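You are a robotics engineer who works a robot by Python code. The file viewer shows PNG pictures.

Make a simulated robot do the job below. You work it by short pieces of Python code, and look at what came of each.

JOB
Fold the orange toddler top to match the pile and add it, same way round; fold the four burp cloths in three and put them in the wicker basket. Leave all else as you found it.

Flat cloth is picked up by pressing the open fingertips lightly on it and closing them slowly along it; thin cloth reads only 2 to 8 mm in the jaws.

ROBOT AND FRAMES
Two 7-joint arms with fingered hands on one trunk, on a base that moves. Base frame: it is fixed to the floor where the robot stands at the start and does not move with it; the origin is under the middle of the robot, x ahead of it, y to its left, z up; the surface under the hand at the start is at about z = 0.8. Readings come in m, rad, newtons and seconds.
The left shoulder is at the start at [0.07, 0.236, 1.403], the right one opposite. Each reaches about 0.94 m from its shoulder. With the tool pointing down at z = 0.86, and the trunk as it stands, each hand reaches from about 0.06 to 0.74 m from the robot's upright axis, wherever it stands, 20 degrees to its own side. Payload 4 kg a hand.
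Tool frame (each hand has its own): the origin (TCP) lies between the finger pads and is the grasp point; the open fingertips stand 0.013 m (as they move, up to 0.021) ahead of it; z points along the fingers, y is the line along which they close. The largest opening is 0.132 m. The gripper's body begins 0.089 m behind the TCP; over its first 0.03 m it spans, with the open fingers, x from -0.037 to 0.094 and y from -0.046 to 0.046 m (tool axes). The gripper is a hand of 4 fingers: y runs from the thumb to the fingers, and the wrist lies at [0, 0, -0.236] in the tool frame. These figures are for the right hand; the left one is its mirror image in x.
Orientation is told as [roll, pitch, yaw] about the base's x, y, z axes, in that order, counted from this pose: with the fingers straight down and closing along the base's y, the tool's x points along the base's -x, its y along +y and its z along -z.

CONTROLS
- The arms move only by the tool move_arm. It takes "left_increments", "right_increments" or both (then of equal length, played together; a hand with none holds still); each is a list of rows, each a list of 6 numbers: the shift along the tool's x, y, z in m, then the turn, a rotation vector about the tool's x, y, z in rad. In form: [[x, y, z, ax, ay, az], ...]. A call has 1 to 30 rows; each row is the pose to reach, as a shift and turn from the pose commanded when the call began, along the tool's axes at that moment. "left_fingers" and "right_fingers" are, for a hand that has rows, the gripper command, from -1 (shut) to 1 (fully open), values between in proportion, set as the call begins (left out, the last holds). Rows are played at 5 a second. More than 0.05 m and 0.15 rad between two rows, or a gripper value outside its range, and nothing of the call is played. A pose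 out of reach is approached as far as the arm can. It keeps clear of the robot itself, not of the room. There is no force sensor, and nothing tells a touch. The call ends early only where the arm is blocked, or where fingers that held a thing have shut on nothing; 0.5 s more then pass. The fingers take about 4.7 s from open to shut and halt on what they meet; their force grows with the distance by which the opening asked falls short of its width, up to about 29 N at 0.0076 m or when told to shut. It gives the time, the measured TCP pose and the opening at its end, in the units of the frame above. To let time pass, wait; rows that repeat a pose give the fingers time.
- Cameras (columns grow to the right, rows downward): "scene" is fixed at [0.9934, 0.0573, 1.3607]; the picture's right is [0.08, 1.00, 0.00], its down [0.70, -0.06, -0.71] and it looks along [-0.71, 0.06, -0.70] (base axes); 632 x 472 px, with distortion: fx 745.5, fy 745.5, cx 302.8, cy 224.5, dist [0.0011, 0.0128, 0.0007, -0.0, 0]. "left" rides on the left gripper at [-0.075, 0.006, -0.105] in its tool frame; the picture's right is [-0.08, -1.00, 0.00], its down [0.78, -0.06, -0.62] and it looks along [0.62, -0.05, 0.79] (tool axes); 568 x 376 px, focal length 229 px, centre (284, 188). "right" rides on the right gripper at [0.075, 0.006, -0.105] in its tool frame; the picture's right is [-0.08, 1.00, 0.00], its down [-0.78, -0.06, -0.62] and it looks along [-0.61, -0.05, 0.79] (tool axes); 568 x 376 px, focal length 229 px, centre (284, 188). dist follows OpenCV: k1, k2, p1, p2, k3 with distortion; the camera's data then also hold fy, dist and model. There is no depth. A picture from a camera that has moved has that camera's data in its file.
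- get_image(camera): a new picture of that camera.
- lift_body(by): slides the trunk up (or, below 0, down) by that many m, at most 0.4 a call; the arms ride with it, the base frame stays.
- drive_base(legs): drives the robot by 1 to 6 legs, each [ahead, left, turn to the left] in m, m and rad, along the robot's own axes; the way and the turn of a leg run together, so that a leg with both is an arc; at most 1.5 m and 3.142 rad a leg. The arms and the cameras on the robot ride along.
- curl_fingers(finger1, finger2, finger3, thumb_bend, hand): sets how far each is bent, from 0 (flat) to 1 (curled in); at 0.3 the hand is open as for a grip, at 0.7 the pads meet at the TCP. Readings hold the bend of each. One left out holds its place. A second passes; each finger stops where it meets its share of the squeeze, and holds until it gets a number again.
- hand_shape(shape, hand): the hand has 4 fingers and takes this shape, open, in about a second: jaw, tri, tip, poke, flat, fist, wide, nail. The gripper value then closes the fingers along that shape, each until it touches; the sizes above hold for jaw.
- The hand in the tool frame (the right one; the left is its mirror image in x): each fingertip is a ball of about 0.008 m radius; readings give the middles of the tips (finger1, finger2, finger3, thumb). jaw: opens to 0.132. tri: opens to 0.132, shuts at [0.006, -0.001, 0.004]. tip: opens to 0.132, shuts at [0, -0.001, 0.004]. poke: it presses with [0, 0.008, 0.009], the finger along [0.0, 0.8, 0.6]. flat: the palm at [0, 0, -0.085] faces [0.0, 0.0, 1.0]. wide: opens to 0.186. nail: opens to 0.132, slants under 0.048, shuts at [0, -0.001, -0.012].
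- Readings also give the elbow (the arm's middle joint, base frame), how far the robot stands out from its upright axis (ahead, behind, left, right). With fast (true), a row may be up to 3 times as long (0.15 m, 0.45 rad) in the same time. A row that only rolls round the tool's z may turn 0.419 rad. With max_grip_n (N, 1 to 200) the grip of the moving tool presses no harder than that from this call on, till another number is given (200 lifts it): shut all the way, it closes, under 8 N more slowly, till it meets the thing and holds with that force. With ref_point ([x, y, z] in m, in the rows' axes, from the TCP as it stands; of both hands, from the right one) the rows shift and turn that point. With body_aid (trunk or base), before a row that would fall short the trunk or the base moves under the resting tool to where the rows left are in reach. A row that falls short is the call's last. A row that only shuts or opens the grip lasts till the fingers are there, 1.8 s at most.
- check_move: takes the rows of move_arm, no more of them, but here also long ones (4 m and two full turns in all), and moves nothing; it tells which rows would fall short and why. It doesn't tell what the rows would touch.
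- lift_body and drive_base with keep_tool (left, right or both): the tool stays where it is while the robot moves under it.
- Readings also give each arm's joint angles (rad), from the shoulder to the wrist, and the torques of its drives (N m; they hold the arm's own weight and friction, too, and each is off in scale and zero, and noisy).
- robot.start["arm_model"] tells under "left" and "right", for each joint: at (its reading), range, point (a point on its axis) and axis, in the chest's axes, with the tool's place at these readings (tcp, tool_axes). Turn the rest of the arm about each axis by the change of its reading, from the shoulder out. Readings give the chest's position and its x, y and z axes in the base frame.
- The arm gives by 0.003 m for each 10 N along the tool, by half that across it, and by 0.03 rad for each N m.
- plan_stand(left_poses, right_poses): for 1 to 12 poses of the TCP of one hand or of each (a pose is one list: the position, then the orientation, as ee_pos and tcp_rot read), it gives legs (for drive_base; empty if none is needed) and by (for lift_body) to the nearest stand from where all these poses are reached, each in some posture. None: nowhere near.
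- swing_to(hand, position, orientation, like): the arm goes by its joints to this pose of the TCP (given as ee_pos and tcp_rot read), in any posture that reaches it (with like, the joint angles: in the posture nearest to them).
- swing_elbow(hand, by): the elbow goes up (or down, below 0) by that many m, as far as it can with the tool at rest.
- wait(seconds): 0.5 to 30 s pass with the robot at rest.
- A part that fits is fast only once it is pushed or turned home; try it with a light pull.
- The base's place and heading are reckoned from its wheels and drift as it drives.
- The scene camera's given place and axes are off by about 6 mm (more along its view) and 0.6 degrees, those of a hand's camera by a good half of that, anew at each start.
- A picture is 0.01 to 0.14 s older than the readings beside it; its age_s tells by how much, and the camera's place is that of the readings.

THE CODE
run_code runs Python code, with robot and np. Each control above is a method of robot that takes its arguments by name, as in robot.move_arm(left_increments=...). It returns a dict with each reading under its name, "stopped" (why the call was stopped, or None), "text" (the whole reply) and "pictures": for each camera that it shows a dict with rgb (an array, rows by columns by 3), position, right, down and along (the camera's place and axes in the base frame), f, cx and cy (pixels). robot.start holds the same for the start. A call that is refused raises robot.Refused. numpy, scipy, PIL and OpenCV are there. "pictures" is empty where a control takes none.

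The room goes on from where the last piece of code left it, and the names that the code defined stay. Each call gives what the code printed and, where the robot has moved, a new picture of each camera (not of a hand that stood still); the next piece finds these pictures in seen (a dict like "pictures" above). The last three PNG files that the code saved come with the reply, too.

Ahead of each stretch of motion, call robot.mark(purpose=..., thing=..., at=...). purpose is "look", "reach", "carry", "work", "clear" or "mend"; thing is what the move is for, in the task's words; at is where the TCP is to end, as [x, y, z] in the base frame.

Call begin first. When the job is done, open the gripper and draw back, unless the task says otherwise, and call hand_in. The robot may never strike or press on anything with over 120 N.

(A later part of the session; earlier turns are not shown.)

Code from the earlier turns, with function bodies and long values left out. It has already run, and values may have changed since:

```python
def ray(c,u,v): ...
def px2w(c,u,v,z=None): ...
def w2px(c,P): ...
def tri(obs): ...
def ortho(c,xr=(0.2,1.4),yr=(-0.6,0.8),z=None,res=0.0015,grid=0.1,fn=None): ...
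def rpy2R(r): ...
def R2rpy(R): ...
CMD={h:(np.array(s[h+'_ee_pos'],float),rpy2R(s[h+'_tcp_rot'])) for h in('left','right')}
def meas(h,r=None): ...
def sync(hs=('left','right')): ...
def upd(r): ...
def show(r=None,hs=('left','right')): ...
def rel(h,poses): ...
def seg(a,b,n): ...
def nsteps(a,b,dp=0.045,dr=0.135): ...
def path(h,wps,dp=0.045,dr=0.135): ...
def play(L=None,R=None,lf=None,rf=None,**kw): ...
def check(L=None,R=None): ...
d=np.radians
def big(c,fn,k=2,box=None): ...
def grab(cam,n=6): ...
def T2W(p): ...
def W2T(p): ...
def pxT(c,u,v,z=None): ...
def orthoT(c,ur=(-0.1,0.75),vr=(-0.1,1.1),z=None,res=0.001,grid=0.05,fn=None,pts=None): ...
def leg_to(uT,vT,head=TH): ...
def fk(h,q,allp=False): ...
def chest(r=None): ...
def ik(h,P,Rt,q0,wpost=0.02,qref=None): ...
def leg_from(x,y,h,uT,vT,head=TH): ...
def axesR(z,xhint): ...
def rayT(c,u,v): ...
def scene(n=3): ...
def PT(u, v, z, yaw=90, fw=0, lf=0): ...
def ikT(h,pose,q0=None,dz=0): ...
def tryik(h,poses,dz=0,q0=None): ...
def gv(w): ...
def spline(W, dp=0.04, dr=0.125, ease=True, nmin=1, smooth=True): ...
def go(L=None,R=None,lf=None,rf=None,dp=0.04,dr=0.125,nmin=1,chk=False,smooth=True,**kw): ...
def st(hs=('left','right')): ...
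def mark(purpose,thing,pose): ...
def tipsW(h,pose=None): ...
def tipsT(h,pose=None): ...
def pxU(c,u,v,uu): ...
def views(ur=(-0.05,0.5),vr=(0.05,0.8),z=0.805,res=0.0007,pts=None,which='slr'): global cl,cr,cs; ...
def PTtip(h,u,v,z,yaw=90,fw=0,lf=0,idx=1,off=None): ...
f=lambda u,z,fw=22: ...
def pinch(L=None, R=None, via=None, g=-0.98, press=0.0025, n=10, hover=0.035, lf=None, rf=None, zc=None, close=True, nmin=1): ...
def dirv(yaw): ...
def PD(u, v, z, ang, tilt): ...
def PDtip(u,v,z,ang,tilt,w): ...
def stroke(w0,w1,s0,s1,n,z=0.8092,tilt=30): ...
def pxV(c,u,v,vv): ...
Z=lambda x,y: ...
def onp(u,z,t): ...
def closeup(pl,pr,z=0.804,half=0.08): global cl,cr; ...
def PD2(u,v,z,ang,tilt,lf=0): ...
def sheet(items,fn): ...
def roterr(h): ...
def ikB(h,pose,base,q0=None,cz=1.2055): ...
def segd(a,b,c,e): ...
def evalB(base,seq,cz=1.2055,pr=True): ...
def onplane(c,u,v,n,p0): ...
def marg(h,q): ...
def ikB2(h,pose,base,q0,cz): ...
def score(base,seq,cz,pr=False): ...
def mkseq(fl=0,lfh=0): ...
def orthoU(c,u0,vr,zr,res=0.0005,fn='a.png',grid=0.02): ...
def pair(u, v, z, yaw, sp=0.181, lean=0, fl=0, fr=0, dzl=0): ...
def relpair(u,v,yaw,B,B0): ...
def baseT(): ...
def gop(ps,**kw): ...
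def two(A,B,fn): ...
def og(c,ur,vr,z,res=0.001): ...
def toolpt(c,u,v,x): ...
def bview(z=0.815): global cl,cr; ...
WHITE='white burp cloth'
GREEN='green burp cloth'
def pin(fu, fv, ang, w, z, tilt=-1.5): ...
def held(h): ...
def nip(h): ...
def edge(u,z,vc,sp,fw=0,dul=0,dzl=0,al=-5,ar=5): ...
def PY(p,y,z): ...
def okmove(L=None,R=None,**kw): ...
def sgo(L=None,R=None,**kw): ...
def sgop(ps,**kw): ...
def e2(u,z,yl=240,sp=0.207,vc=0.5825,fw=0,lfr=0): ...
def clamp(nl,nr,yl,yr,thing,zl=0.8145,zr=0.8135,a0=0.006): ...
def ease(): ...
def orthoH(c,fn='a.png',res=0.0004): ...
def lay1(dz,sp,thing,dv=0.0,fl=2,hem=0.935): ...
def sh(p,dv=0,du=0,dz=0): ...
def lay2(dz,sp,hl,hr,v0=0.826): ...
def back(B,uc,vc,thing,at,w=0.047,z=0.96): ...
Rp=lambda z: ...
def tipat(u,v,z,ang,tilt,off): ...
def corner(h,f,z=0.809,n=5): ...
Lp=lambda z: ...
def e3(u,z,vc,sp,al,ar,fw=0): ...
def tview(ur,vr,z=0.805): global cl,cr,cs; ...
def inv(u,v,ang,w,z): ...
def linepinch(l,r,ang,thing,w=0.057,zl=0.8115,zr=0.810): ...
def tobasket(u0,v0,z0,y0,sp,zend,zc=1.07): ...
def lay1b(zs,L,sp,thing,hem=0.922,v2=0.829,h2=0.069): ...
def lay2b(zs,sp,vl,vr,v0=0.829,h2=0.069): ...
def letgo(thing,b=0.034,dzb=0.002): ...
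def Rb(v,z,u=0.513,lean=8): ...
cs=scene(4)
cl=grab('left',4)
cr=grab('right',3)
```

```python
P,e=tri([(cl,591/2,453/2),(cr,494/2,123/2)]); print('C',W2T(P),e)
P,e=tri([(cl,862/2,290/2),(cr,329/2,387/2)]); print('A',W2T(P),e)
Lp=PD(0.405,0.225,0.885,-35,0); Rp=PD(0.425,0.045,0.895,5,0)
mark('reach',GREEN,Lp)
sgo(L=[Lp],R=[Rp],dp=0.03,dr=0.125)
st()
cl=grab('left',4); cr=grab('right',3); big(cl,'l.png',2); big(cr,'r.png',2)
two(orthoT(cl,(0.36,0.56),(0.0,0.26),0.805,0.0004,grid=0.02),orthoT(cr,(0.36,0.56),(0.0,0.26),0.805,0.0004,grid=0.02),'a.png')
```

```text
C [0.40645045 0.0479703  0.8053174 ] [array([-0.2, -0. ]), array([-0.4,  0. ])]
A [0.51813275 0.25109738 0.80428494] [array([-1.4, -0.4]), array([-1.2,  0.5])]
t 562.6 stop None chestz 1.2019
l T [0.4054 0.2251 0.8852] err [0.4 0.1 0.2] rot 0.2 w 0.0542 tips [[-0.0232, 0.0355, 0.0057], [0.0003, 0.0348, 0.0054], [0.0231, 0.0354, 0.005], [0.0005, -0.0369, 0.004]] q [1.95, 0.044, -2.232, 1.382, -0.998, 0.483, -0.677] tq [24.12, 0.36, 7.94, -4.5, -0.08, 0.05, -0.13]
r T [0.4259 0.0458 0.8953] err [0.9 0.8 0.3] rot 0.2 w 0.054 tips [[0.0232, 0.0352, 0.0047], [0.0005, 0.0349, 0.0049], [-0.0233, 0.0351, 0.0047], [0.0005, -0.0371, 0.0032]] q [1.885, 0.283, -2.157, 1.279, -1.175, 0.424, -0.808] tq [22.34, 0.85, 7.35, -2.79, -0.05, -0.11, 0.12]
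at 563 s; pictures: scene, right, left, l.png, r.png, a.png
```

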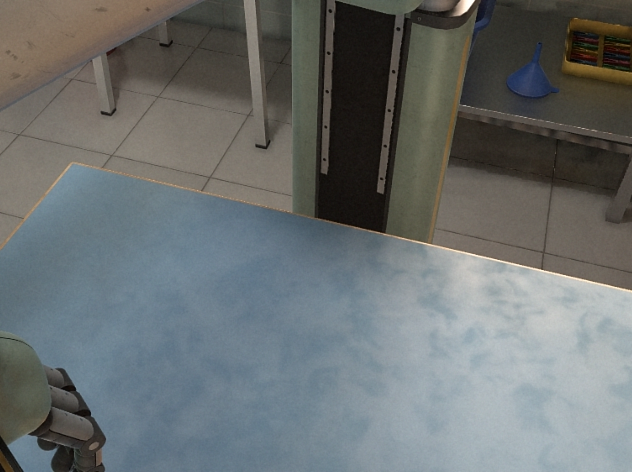

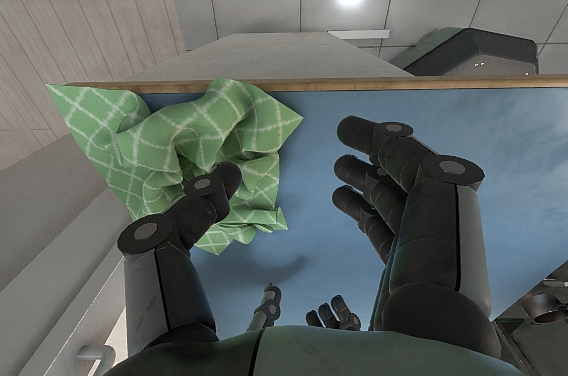

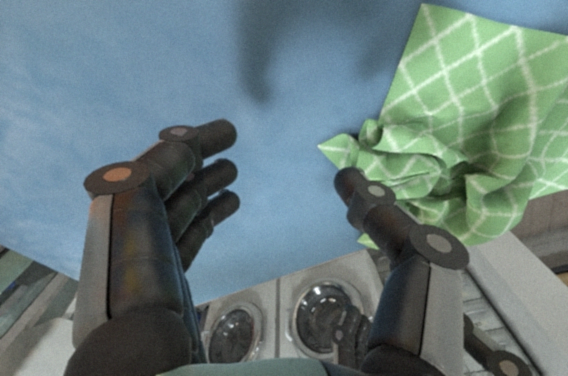

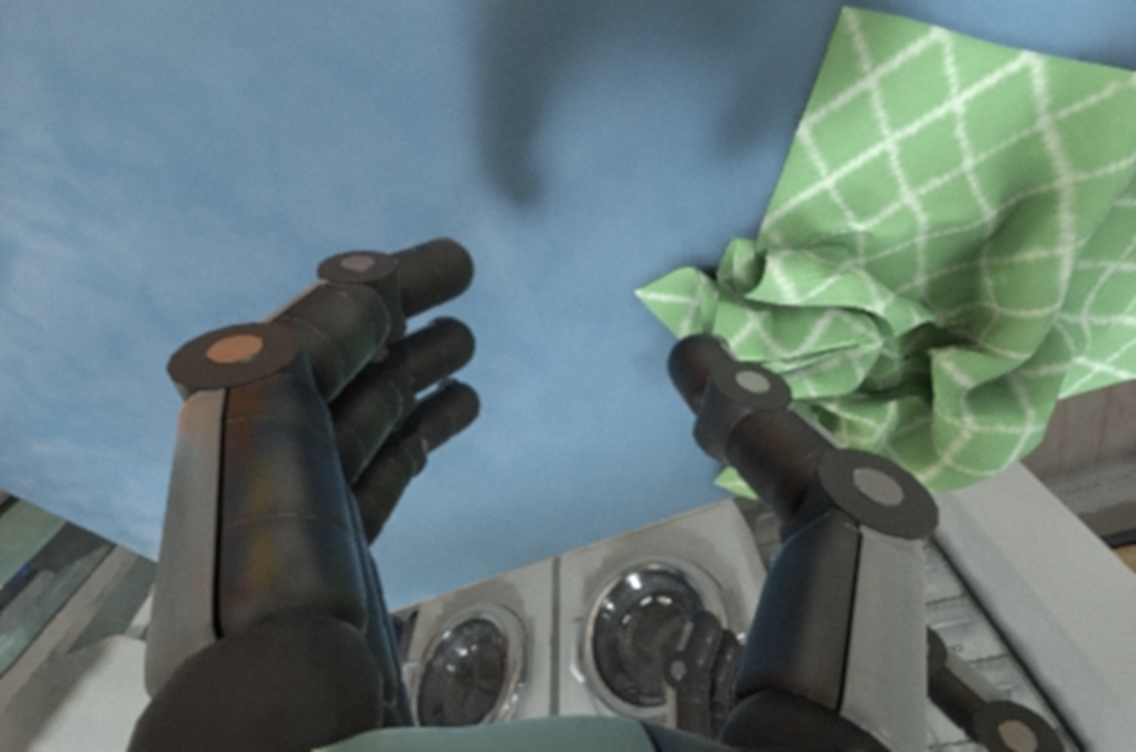

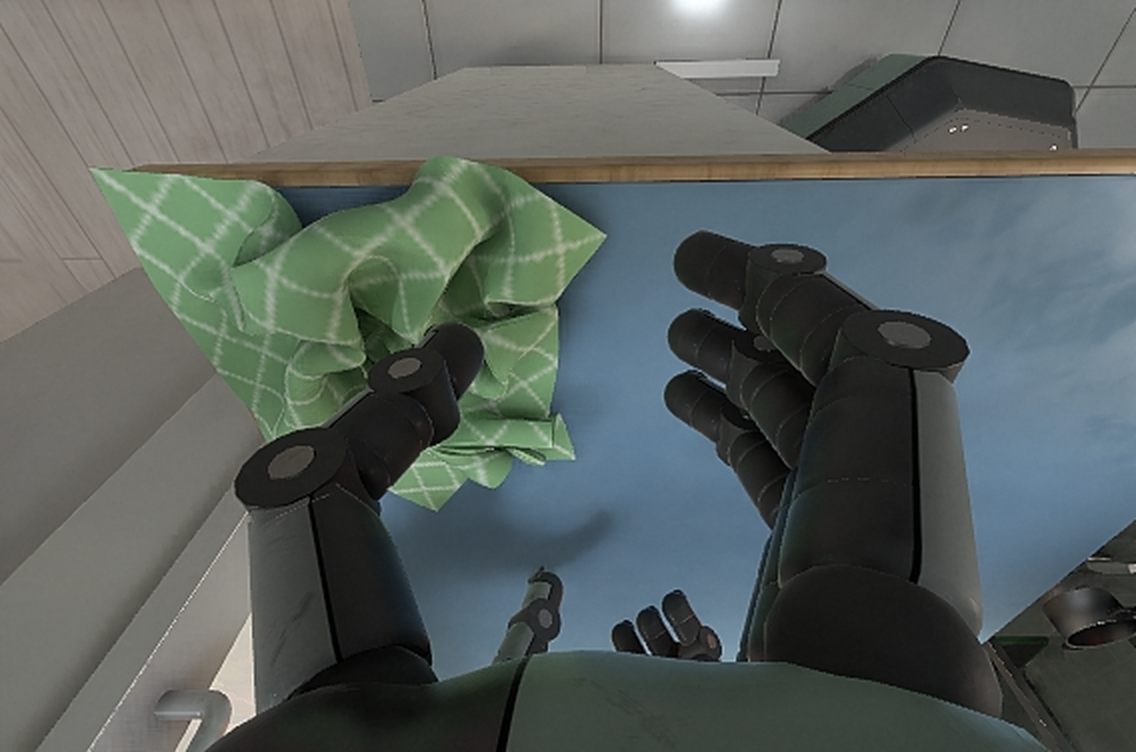

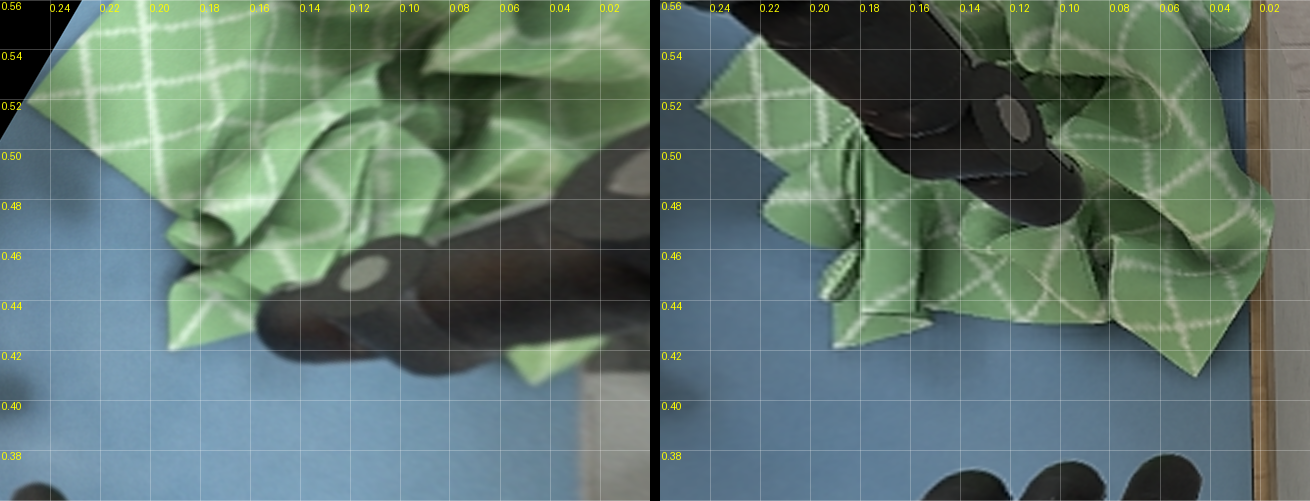

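```python
off=np.array([0,0.053,0.005])
Lt=lambda u,v,z,a,t=28: tipat(u,v,z,a,t,off)
L1=[Lt(0.424,0.187,0.835,-43,24),Lt(0.429,0.182,0.8065,-45)]
R1=[Lt(0.415,0.049,0.835,5,24),Lt(0.419,0.049,0.8055,5)]
L2=[Lt(0.39,0.225,0.8065,-46),Lt(0.335,0.30,0.8065,-48,24)]
R2=[Lt(0.372,0.054,0.8055,14),Lt(0.305,0.078,0.8055,30,24)]
print(okmove(L1+L2,R1+R2))
mark('reach',GREEN,L1[-1])
sgo(L=L1,R=R1,dp=[0.014,0.010],dr=0.08,lf=gv(0.09),rf=gv(0.09))
st(); print(tipsT('left'),tipsT('right'))
cl=grab('left',3); cr=grab('right',2); big(cl,'l.png',2); big(cr,'r.png',2)
```

```text
True
t 565.2 stop None chestz 1.2029
l T [0.4602 0.1506 0.8375] err [-0.2  0.   1.7] rot 0.2 w 0.0867 tips [[-0.0234, 0.0528, 0.0063], [0.0004, 0.0525, 0.0043], [0.0231, 0.0532, 0.0049], [0.0008, -0.055, 0.0044]] q [1.778, 0.152, -2.19, 1.473, -0.627, -0.065, -0.841] tq [22.28, -1.4, 8.61, -2.61, 0.58, -0.18, -0.22]
r T [0.4626 0.0537 0.837 ] err [-0.7  0.8  2.2] rot 0.2 w 0.0883 tips [[0.0236, 0.0535, 0.0066], [0.0003, 0.0513, 0.0038], [-0.0228, 0.0525, 0.0046], [0.0005, -0.0554, 0.004]] q [1.766, 0.497, -2.149, 1.628, -0.768, -0.236, -0.703] tq [18.29, -0.49, 6.93, -1.7, 0.23, -0.34, 0.0]
[[0.44586832 0.19792649 0.80706583]
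 [0.42856284 0.18158213 0.80904375]
 [0.41226881 0.16577012 0.80825335]
 [0.49551149 0.11425368 0.85945385]] [[0.42070952 0.02623461 0.80613055]
 [0.41926079 0.04949816 0.80963458]
 [0.41651518 0.07244467 0.80836601]
 [0.51329049 0.05772546 0.85939095]]
at 565 s; pictures: scene, right, left, l.png, r.png
```

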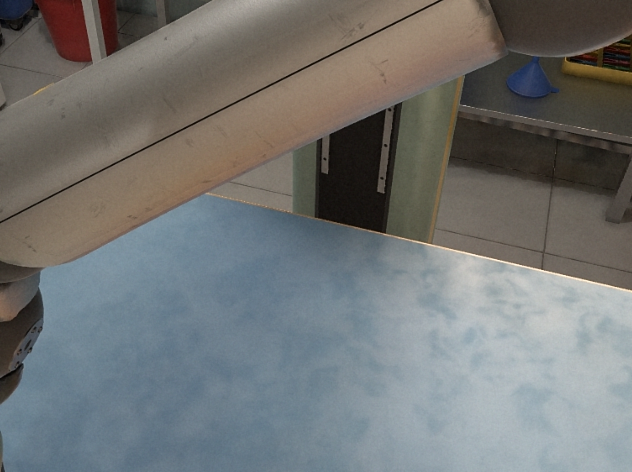

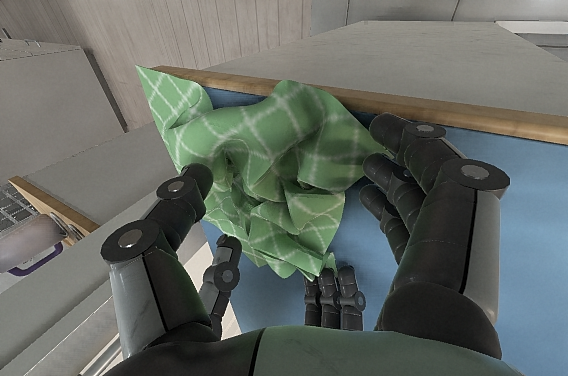

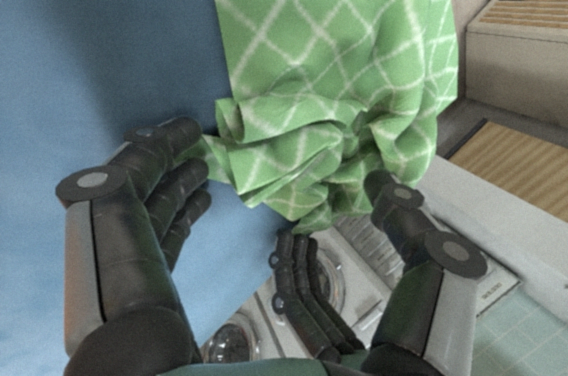

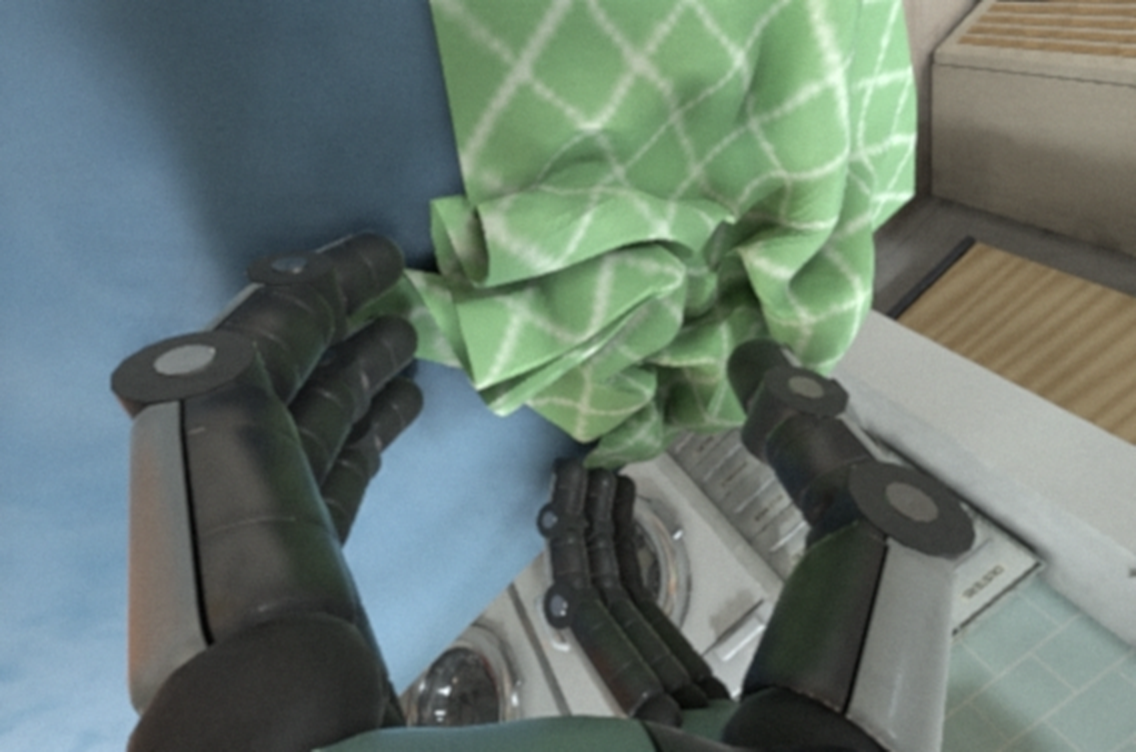

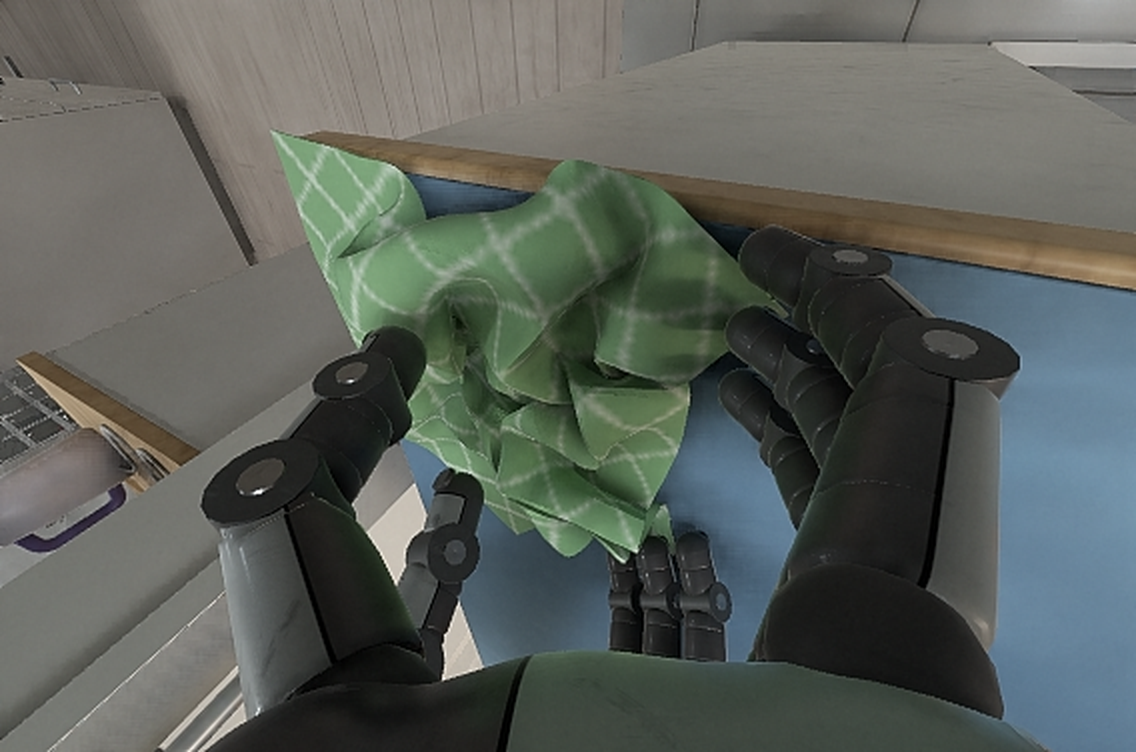

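```python
mark('work',GREEN,L2[-1])
sgo(L=L2,R=R2,dp=0.016,dr=0.08)
st(); print(tipsT('left'),tipsT('right'))
tview((0.22,0.62),(0.0,0.40))
big(cl,'l.png',2); big(cr,'r.png',2); two(orthoT(cl,(0.22,0.62),(0.0,0.40),0.805,0.0007,grid=0.02),orthoT(cr,(0.22,0.62),(0.0,0.40),0.805,0.0007,grid=0.02),'a.png')
```

```text
t 567.9 stop None chestz 1.2036
l T [0.3663 0.2639 0.8351] err [ 0.3 -1.6  2.5] rot 0.2 w 0.0895 tips [[-0.0241, 0.0529, 0.005], [0.0002, 0.054, 0.0045], [0.0231, 0.0532, 0.0049], [0.0008, -0.055, 0.0044]] q [1.836, 0.482, -2.192, 1.953, -0.709, -0.232, -0.881] tq [18.19, -2.03, 6.52, 0.69, -0.22, 0.28, -0.2]
r T [0.3464 0.1017 0.8349] err [1.2 0.6 3.3] rot 0.4 w 0.0906 tips [[0.0228, 0.0537, 0.0051], [0.0003, 0.0529, 0.005], [-0.0226, 0.0534, 0.0058], [0.0005, -0.0554, 0.004]] q [1.796, 0.634, -2.14, 1.974, -0.759, -0.239, -0.997] tq [14.19, -1.77, 5.51, 0.82, 0.1, 0.53, 0.15]
[[0.353108   0.3143972  0.8090103 ]
 [0.3342896  0.29897587 0.80901952]
 [0.31791994 0.28293708 0.8089796 ]
 [0.40067659 0.22481773 0.85345721]] [[0.31715271 0.05824949 0.80874303]
 [0.30644589 0.07805285 0.8090439 ]
 [0.29482546 0.09778018 0.80799586]
 [0.39181497 0.12768525 0.8535262 ]]
at 568 s; pictures: scene, right, left, l.png, r.png, a.png
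```

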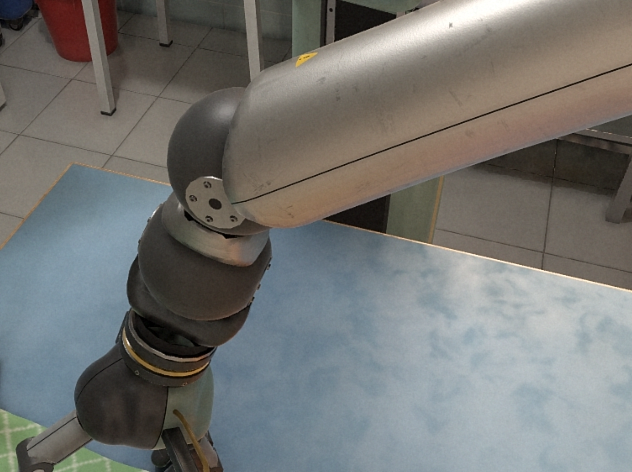

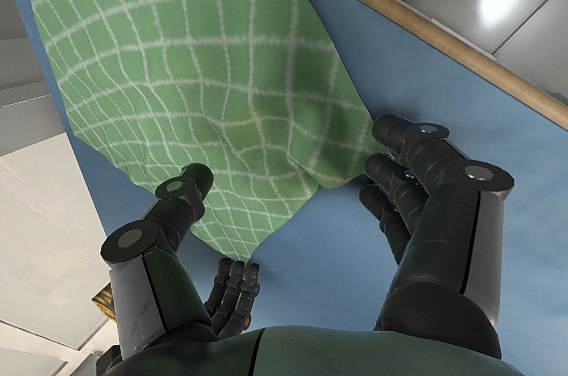

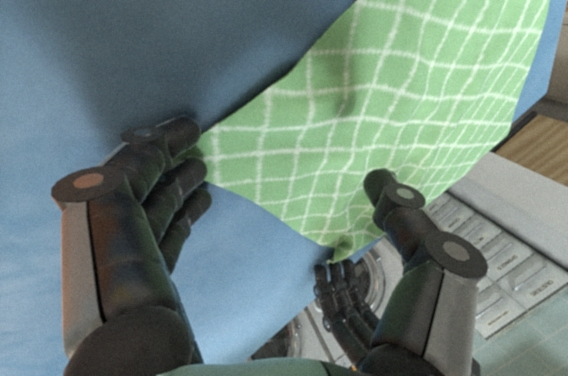

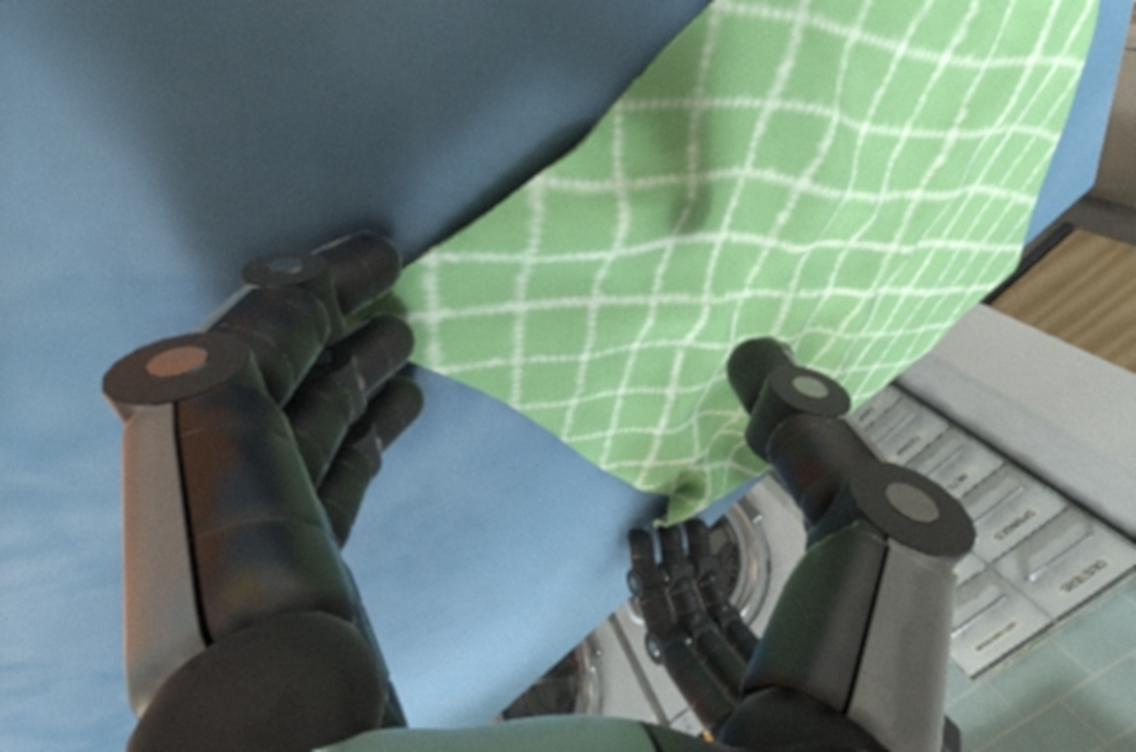

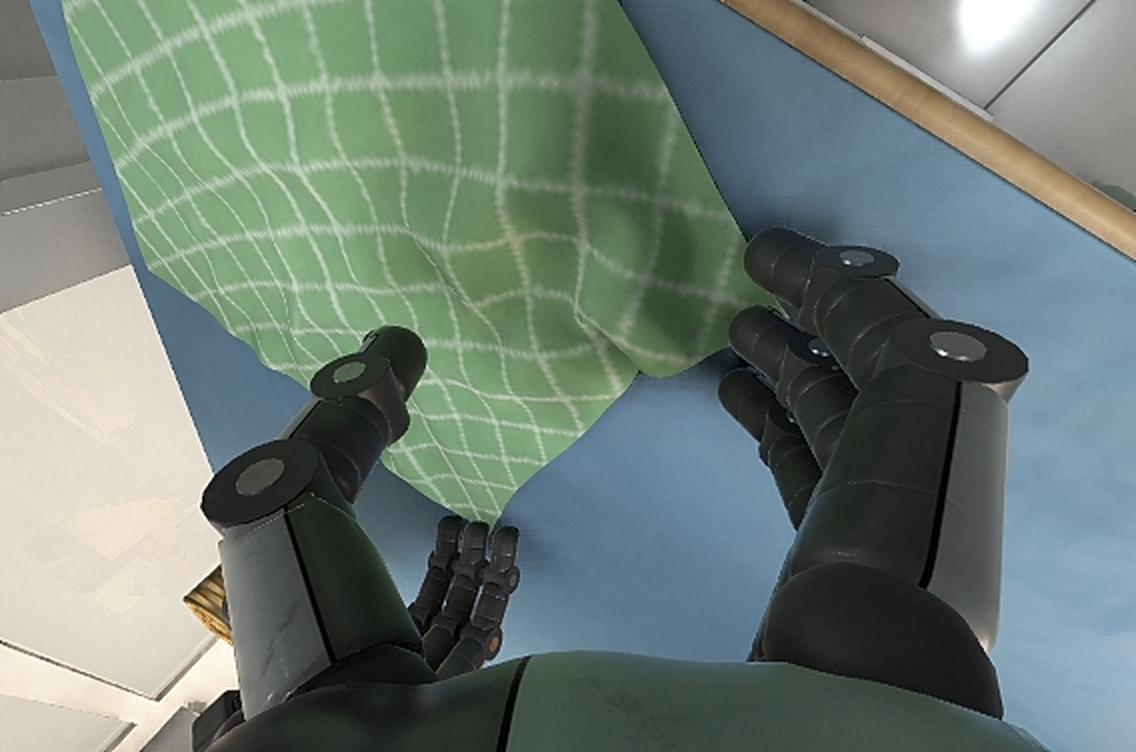

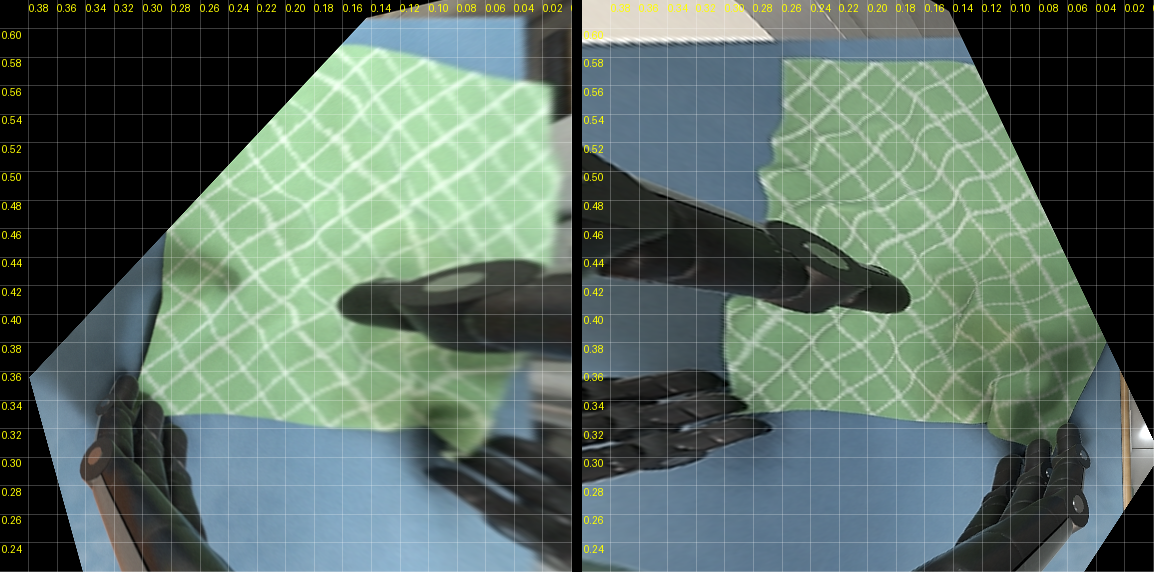

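```python
def fp(uc,vc,nrm,sp):
    e=np.array([-np.sin(d(nrm)),np.cos(d(nrm))]); c=np.array([uc,vc]); return c+e*sp/2,c-e*sp/2
L3=[];R3=[]
for uc,vc,n_,sp_,t_ in ((0.265,0.222,-11,0.247,17),(0.21,0.249,-13,0.25,11),(0.165,0.264,-14,0.25,8)):
    a,b=fp(uc,vc,n_,sp_); L3.append(Lt(a[0],a[1],0.8065,-50,t_)); R3.append(Lt(b[0],b[1],0.8055,30,t_)); print(a,b)
mark('work',GREEN,L3[-1])
sgo(L=L3,R=R3,dp=0.017,dr=0.08)
st()
tview((0.08,0.5),(0.0,0.46))
```

```text
[0.28856491 0.34323096] [0.24143509 0.10076904]
[0.23811888 0.37079626] [0.18188112 0.12720374]
[0.19524024 0.38528697] [0.13475976 0.14271303]
t 570.8 stop None chestz 1.2036
l T [0.23   0.3458 0.822 ] err [1.4 0.2 3.2] rot 0.5 w 0.0911 tips [[-0.0241, 0.0529, 0.005], [-0.0003, 0.0535, 0.0051], [0.0231, 0.0532, 0.0049], [0.0008, -0.055, 0.0044]] q [1.869, 0.534, -2.194, 2.269, -0.962, -0.192, -0.686] tq [14.31, -2.74, 5.34, 1.85, 0.38, 0.45, -0.15]
r T [0.181  0.1699 0.8212] err [1.3 1.3 3.4] rot 0.6 w 0.0906 tips [[0.0228, 0.0537, 0.0051], [-0.0005, 0.0533, 0.005], [-0.0232, 0.0517, 0.0053], [0.0005, -0.0554, 0.004]] q [1.796, 0.351, -2.08, 2.258, -1.052, -0.222, -0.424] tq [11.75, -0.55, 4.89, 1.64, 0.46, 0.33, 0.19]
at 571 s; pictures: scene, right, left, a.png, l.png, s.png
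```

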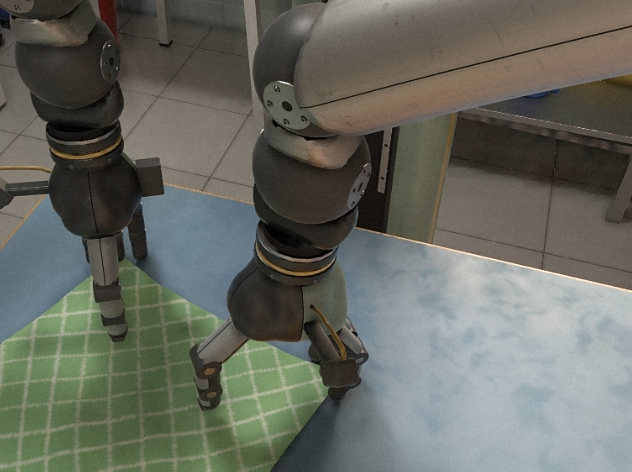

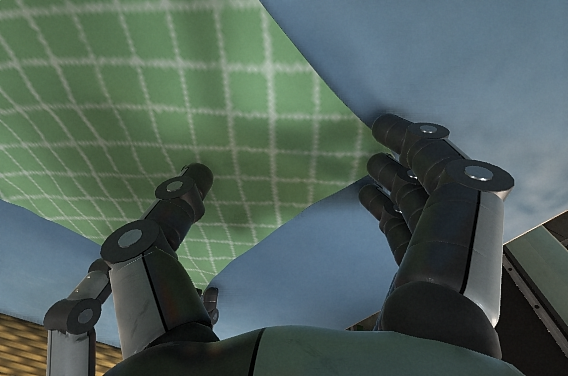

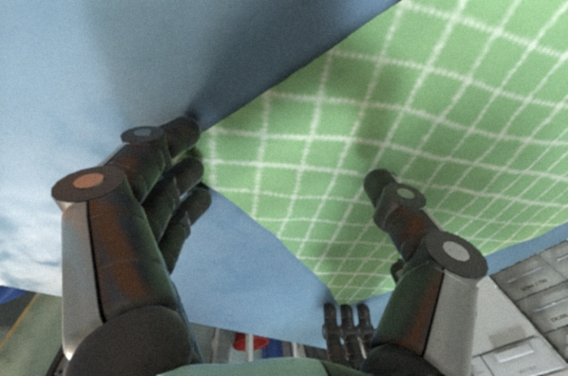

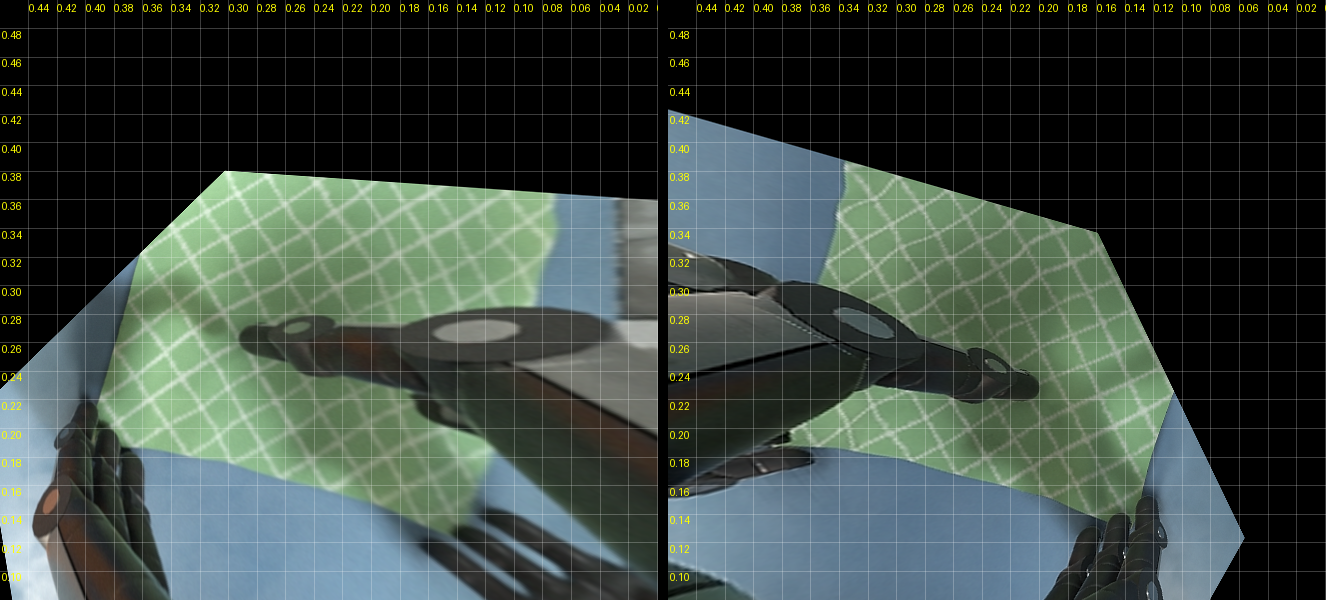

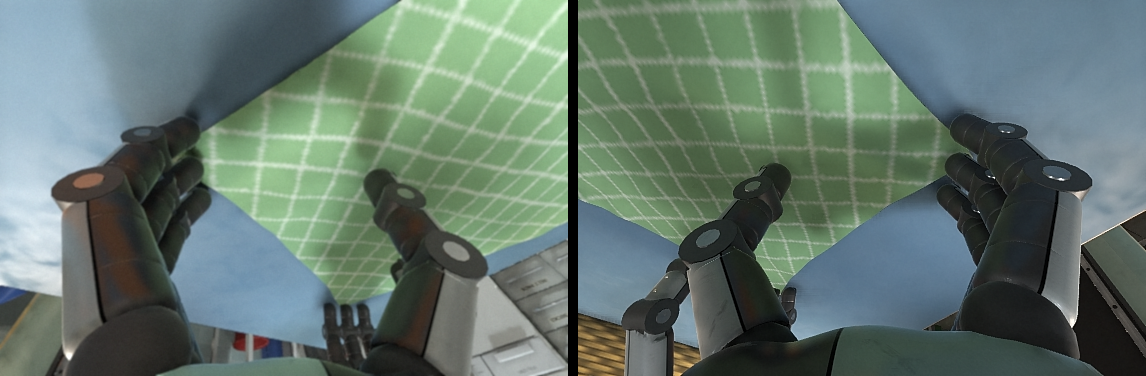

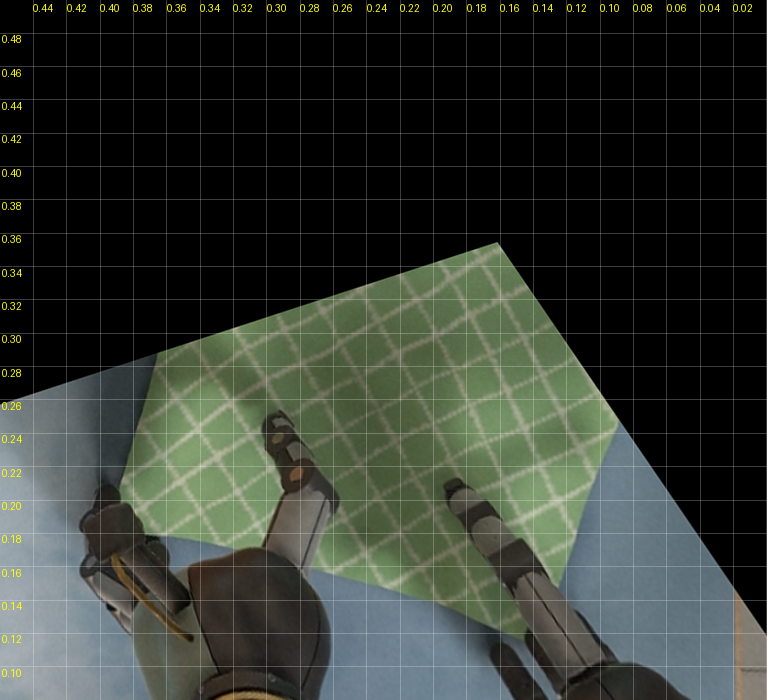

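```python
L0,R0_=CMD['left'],CMD['right']
Lp=PD(0.348,0.311,0.895,-14,-1); Rp=PD(0.304,0.136,0.895,-14,-1)
mark('reach',GREEN,PD(0.352,0.31,0.8115,-14,-1))
sgo(L=[sh(L0,0,0,0.03),Lp],R=[sh(R0_,0,0,0.03),Rp],dp=[0.015,0.03],dr=0.11,lf=gv(0.057),rf=gv(0.057))
st()
cl=grab('left',4); cr=grab('right',3); cs=scene(2)
pts=[(0.352,0.31),(0.308,0.135)]
orthoT(cl,(0.08,0.5),(0.02,0.44),0.804,0.0005,grid=0.02,pts=pts,fn='l.png'); orthoT(cr,(0.08,0.5),(0.02,0.44),0.804,0.0005,grid=0.02,pts=pts,fn='r.png'); orthoT(cs,(0.08,0.5),(0.02,0.44),0.804,0.0005,grid=0.02,pts=pts,fn='s.png')
```

```text
t 574.0 stop None chestz 1.2035
l T [0.3482 0.3114 0.8946] err [ 0.2  0.4 -0.4] rot 0.2 w 0.0566 tips [[-0.023, 0.0365, 0.0052], [0.0, 0.036, 0.005], [0.0227, 0.036, 0.0059], [-0.0003, -0.0371, 0.0028]] q [1.944, 0.368, -2.079, 1.765, -1.15, 0.288, -0.305] tq [22.56, -1.25, 9.47, -1.63, -0.07, 0.06, -0.24]
r T [0.3042 0.1368 0.8949] err [ 0.2  0.8 -0.1] rot 0.1 w 0.0573 tips [[0.0231, 0.0355, 0.0055], [-0.0001, 0.0365, 0.0052], [-0.0226, 0.0369, 0.0055], [0.0007, -0.0382, 0.0035]] q [1.902, 0.346, -1.995, 1.801, -1.201, 0.244, -0.038] tq [19.34, 1.25, 8.13, -2.02, -0.07, 0.08, 0.05]
at 574 s; pictures: scene, right, left, l.png, r.png, s.png
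```

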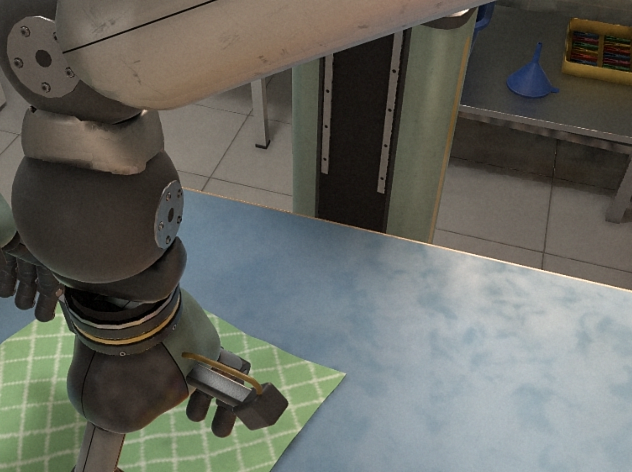

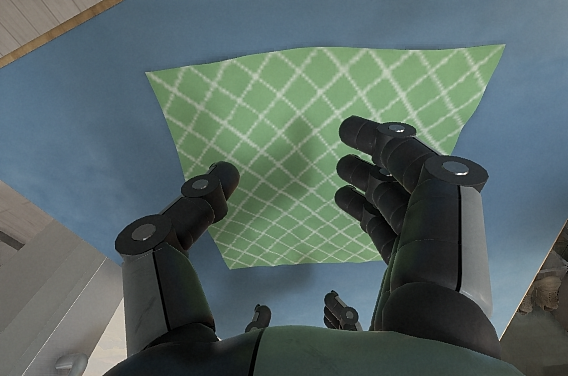

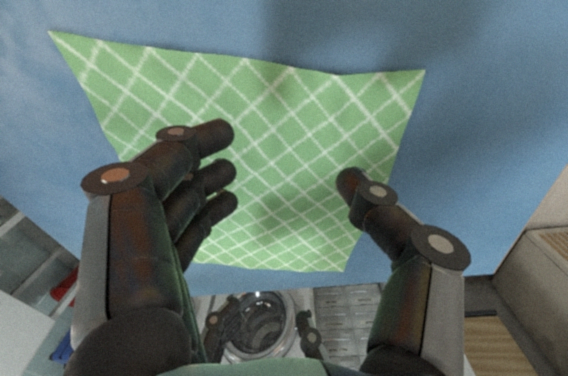

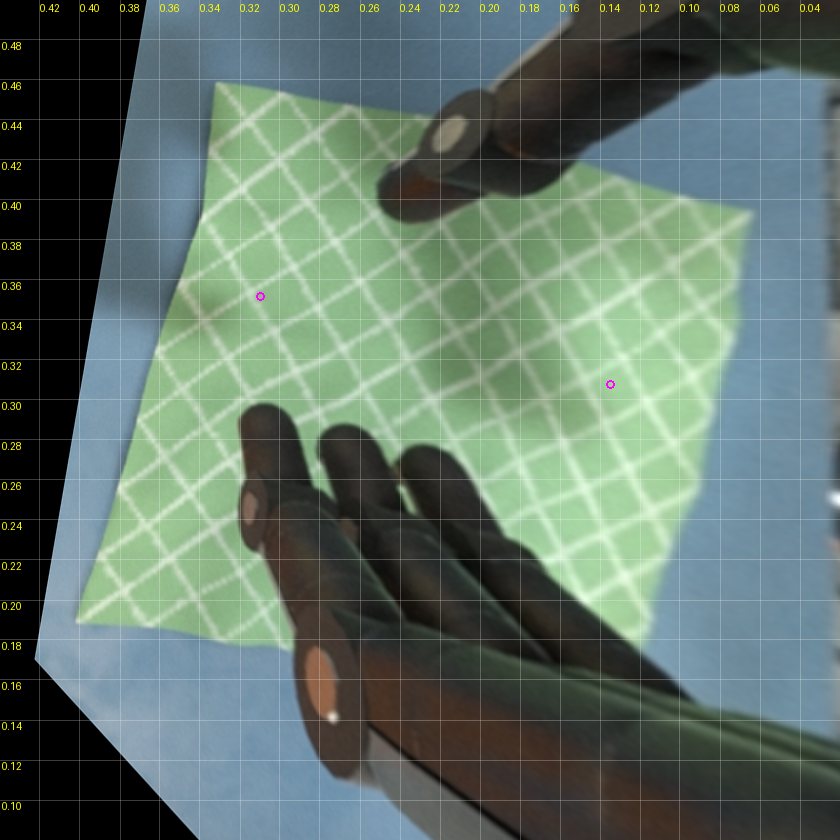

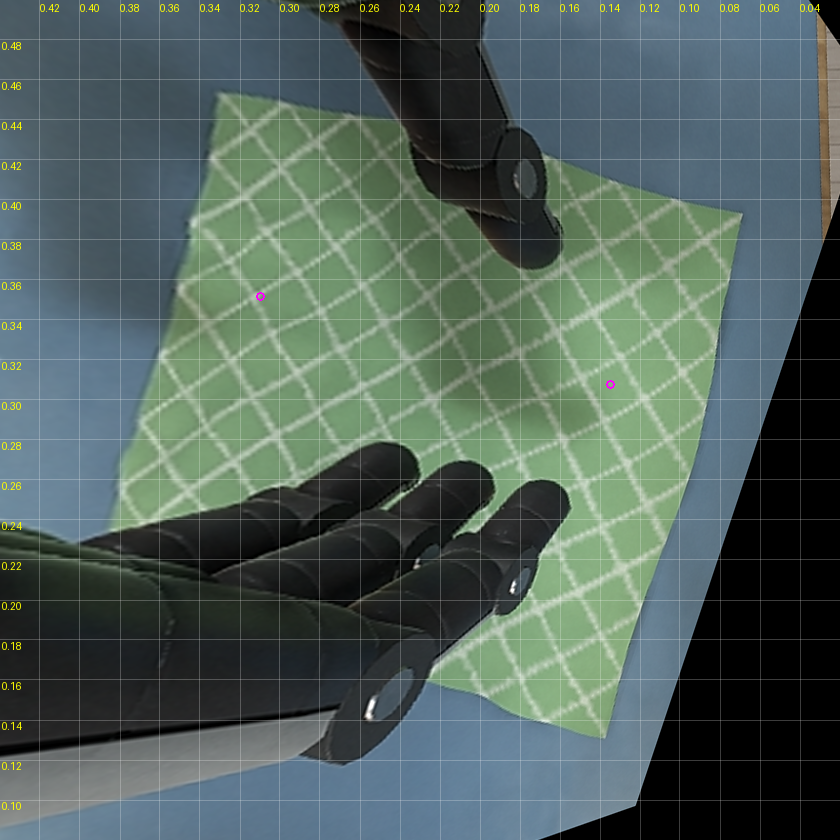

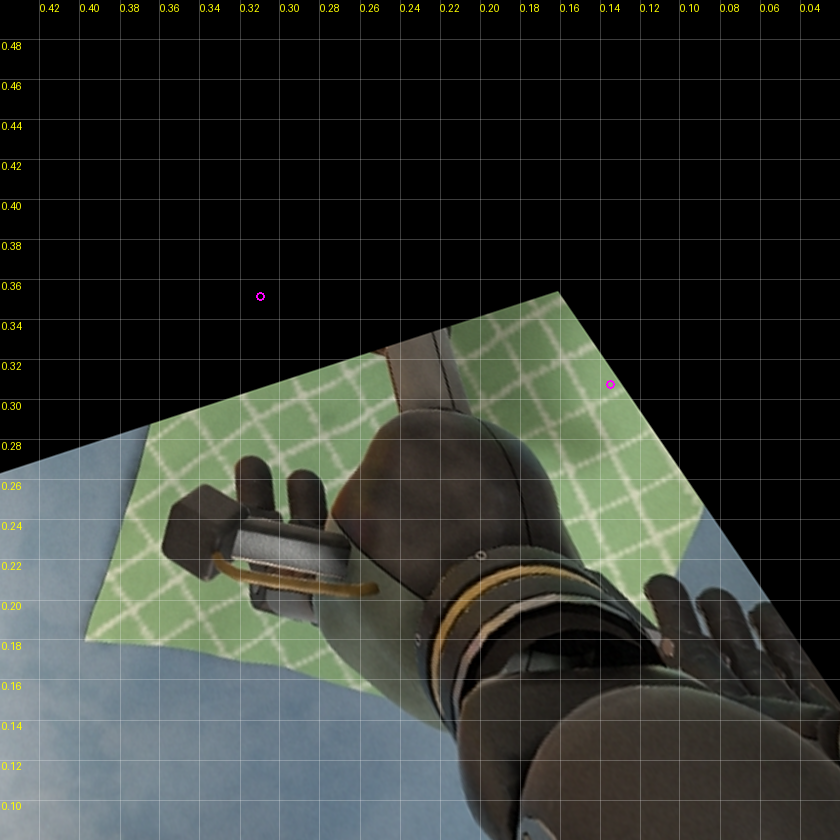

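```python
linepinch((0.357,0.310),(0.315,0.135),-13.5,GREEN)
```

```text
t 577.8 stop None chestz 1.2031
l T [0.3566 0.3098 0.8134] err [-0.4 -0.2  1.9] rot 0.1 w 0.0189 tips [[-0.0237, 0.0155, 0.0051], [0.0002, 0.0149, 0.0051], [0.0235, 0.0145, 0.0051], [0.0004, -0.0165, 0.0014]] q [1.801, 0.316, -2.161, 1.663, -1.044, 0.185, -0.335] tq [20.65, -1.8, 7.58, -1.51, 0.1, -0.05, -0.24]
r T [0.315  0.1358 0.8123] err [0.  0.8 2.3] rot 0.2 w 0.0199 tips [[0.0234, 0.0141, 0.0033], [0.0001, 0.0151, 0.0038], [-0.0222, 0.0156, 0.004], [0.0001, -0.0153, 0.0016]] q [1.761, 0.293, -2.089, 1.684, -1.091, 0.143, -0.106] tq [17.18, 0.66, 6.02, -1.23, -0.02, -0.16, 0.04]
held 0.0173 0.018
at 580 s; pictures: scene, right, left, a.png, l.png, r.png
```

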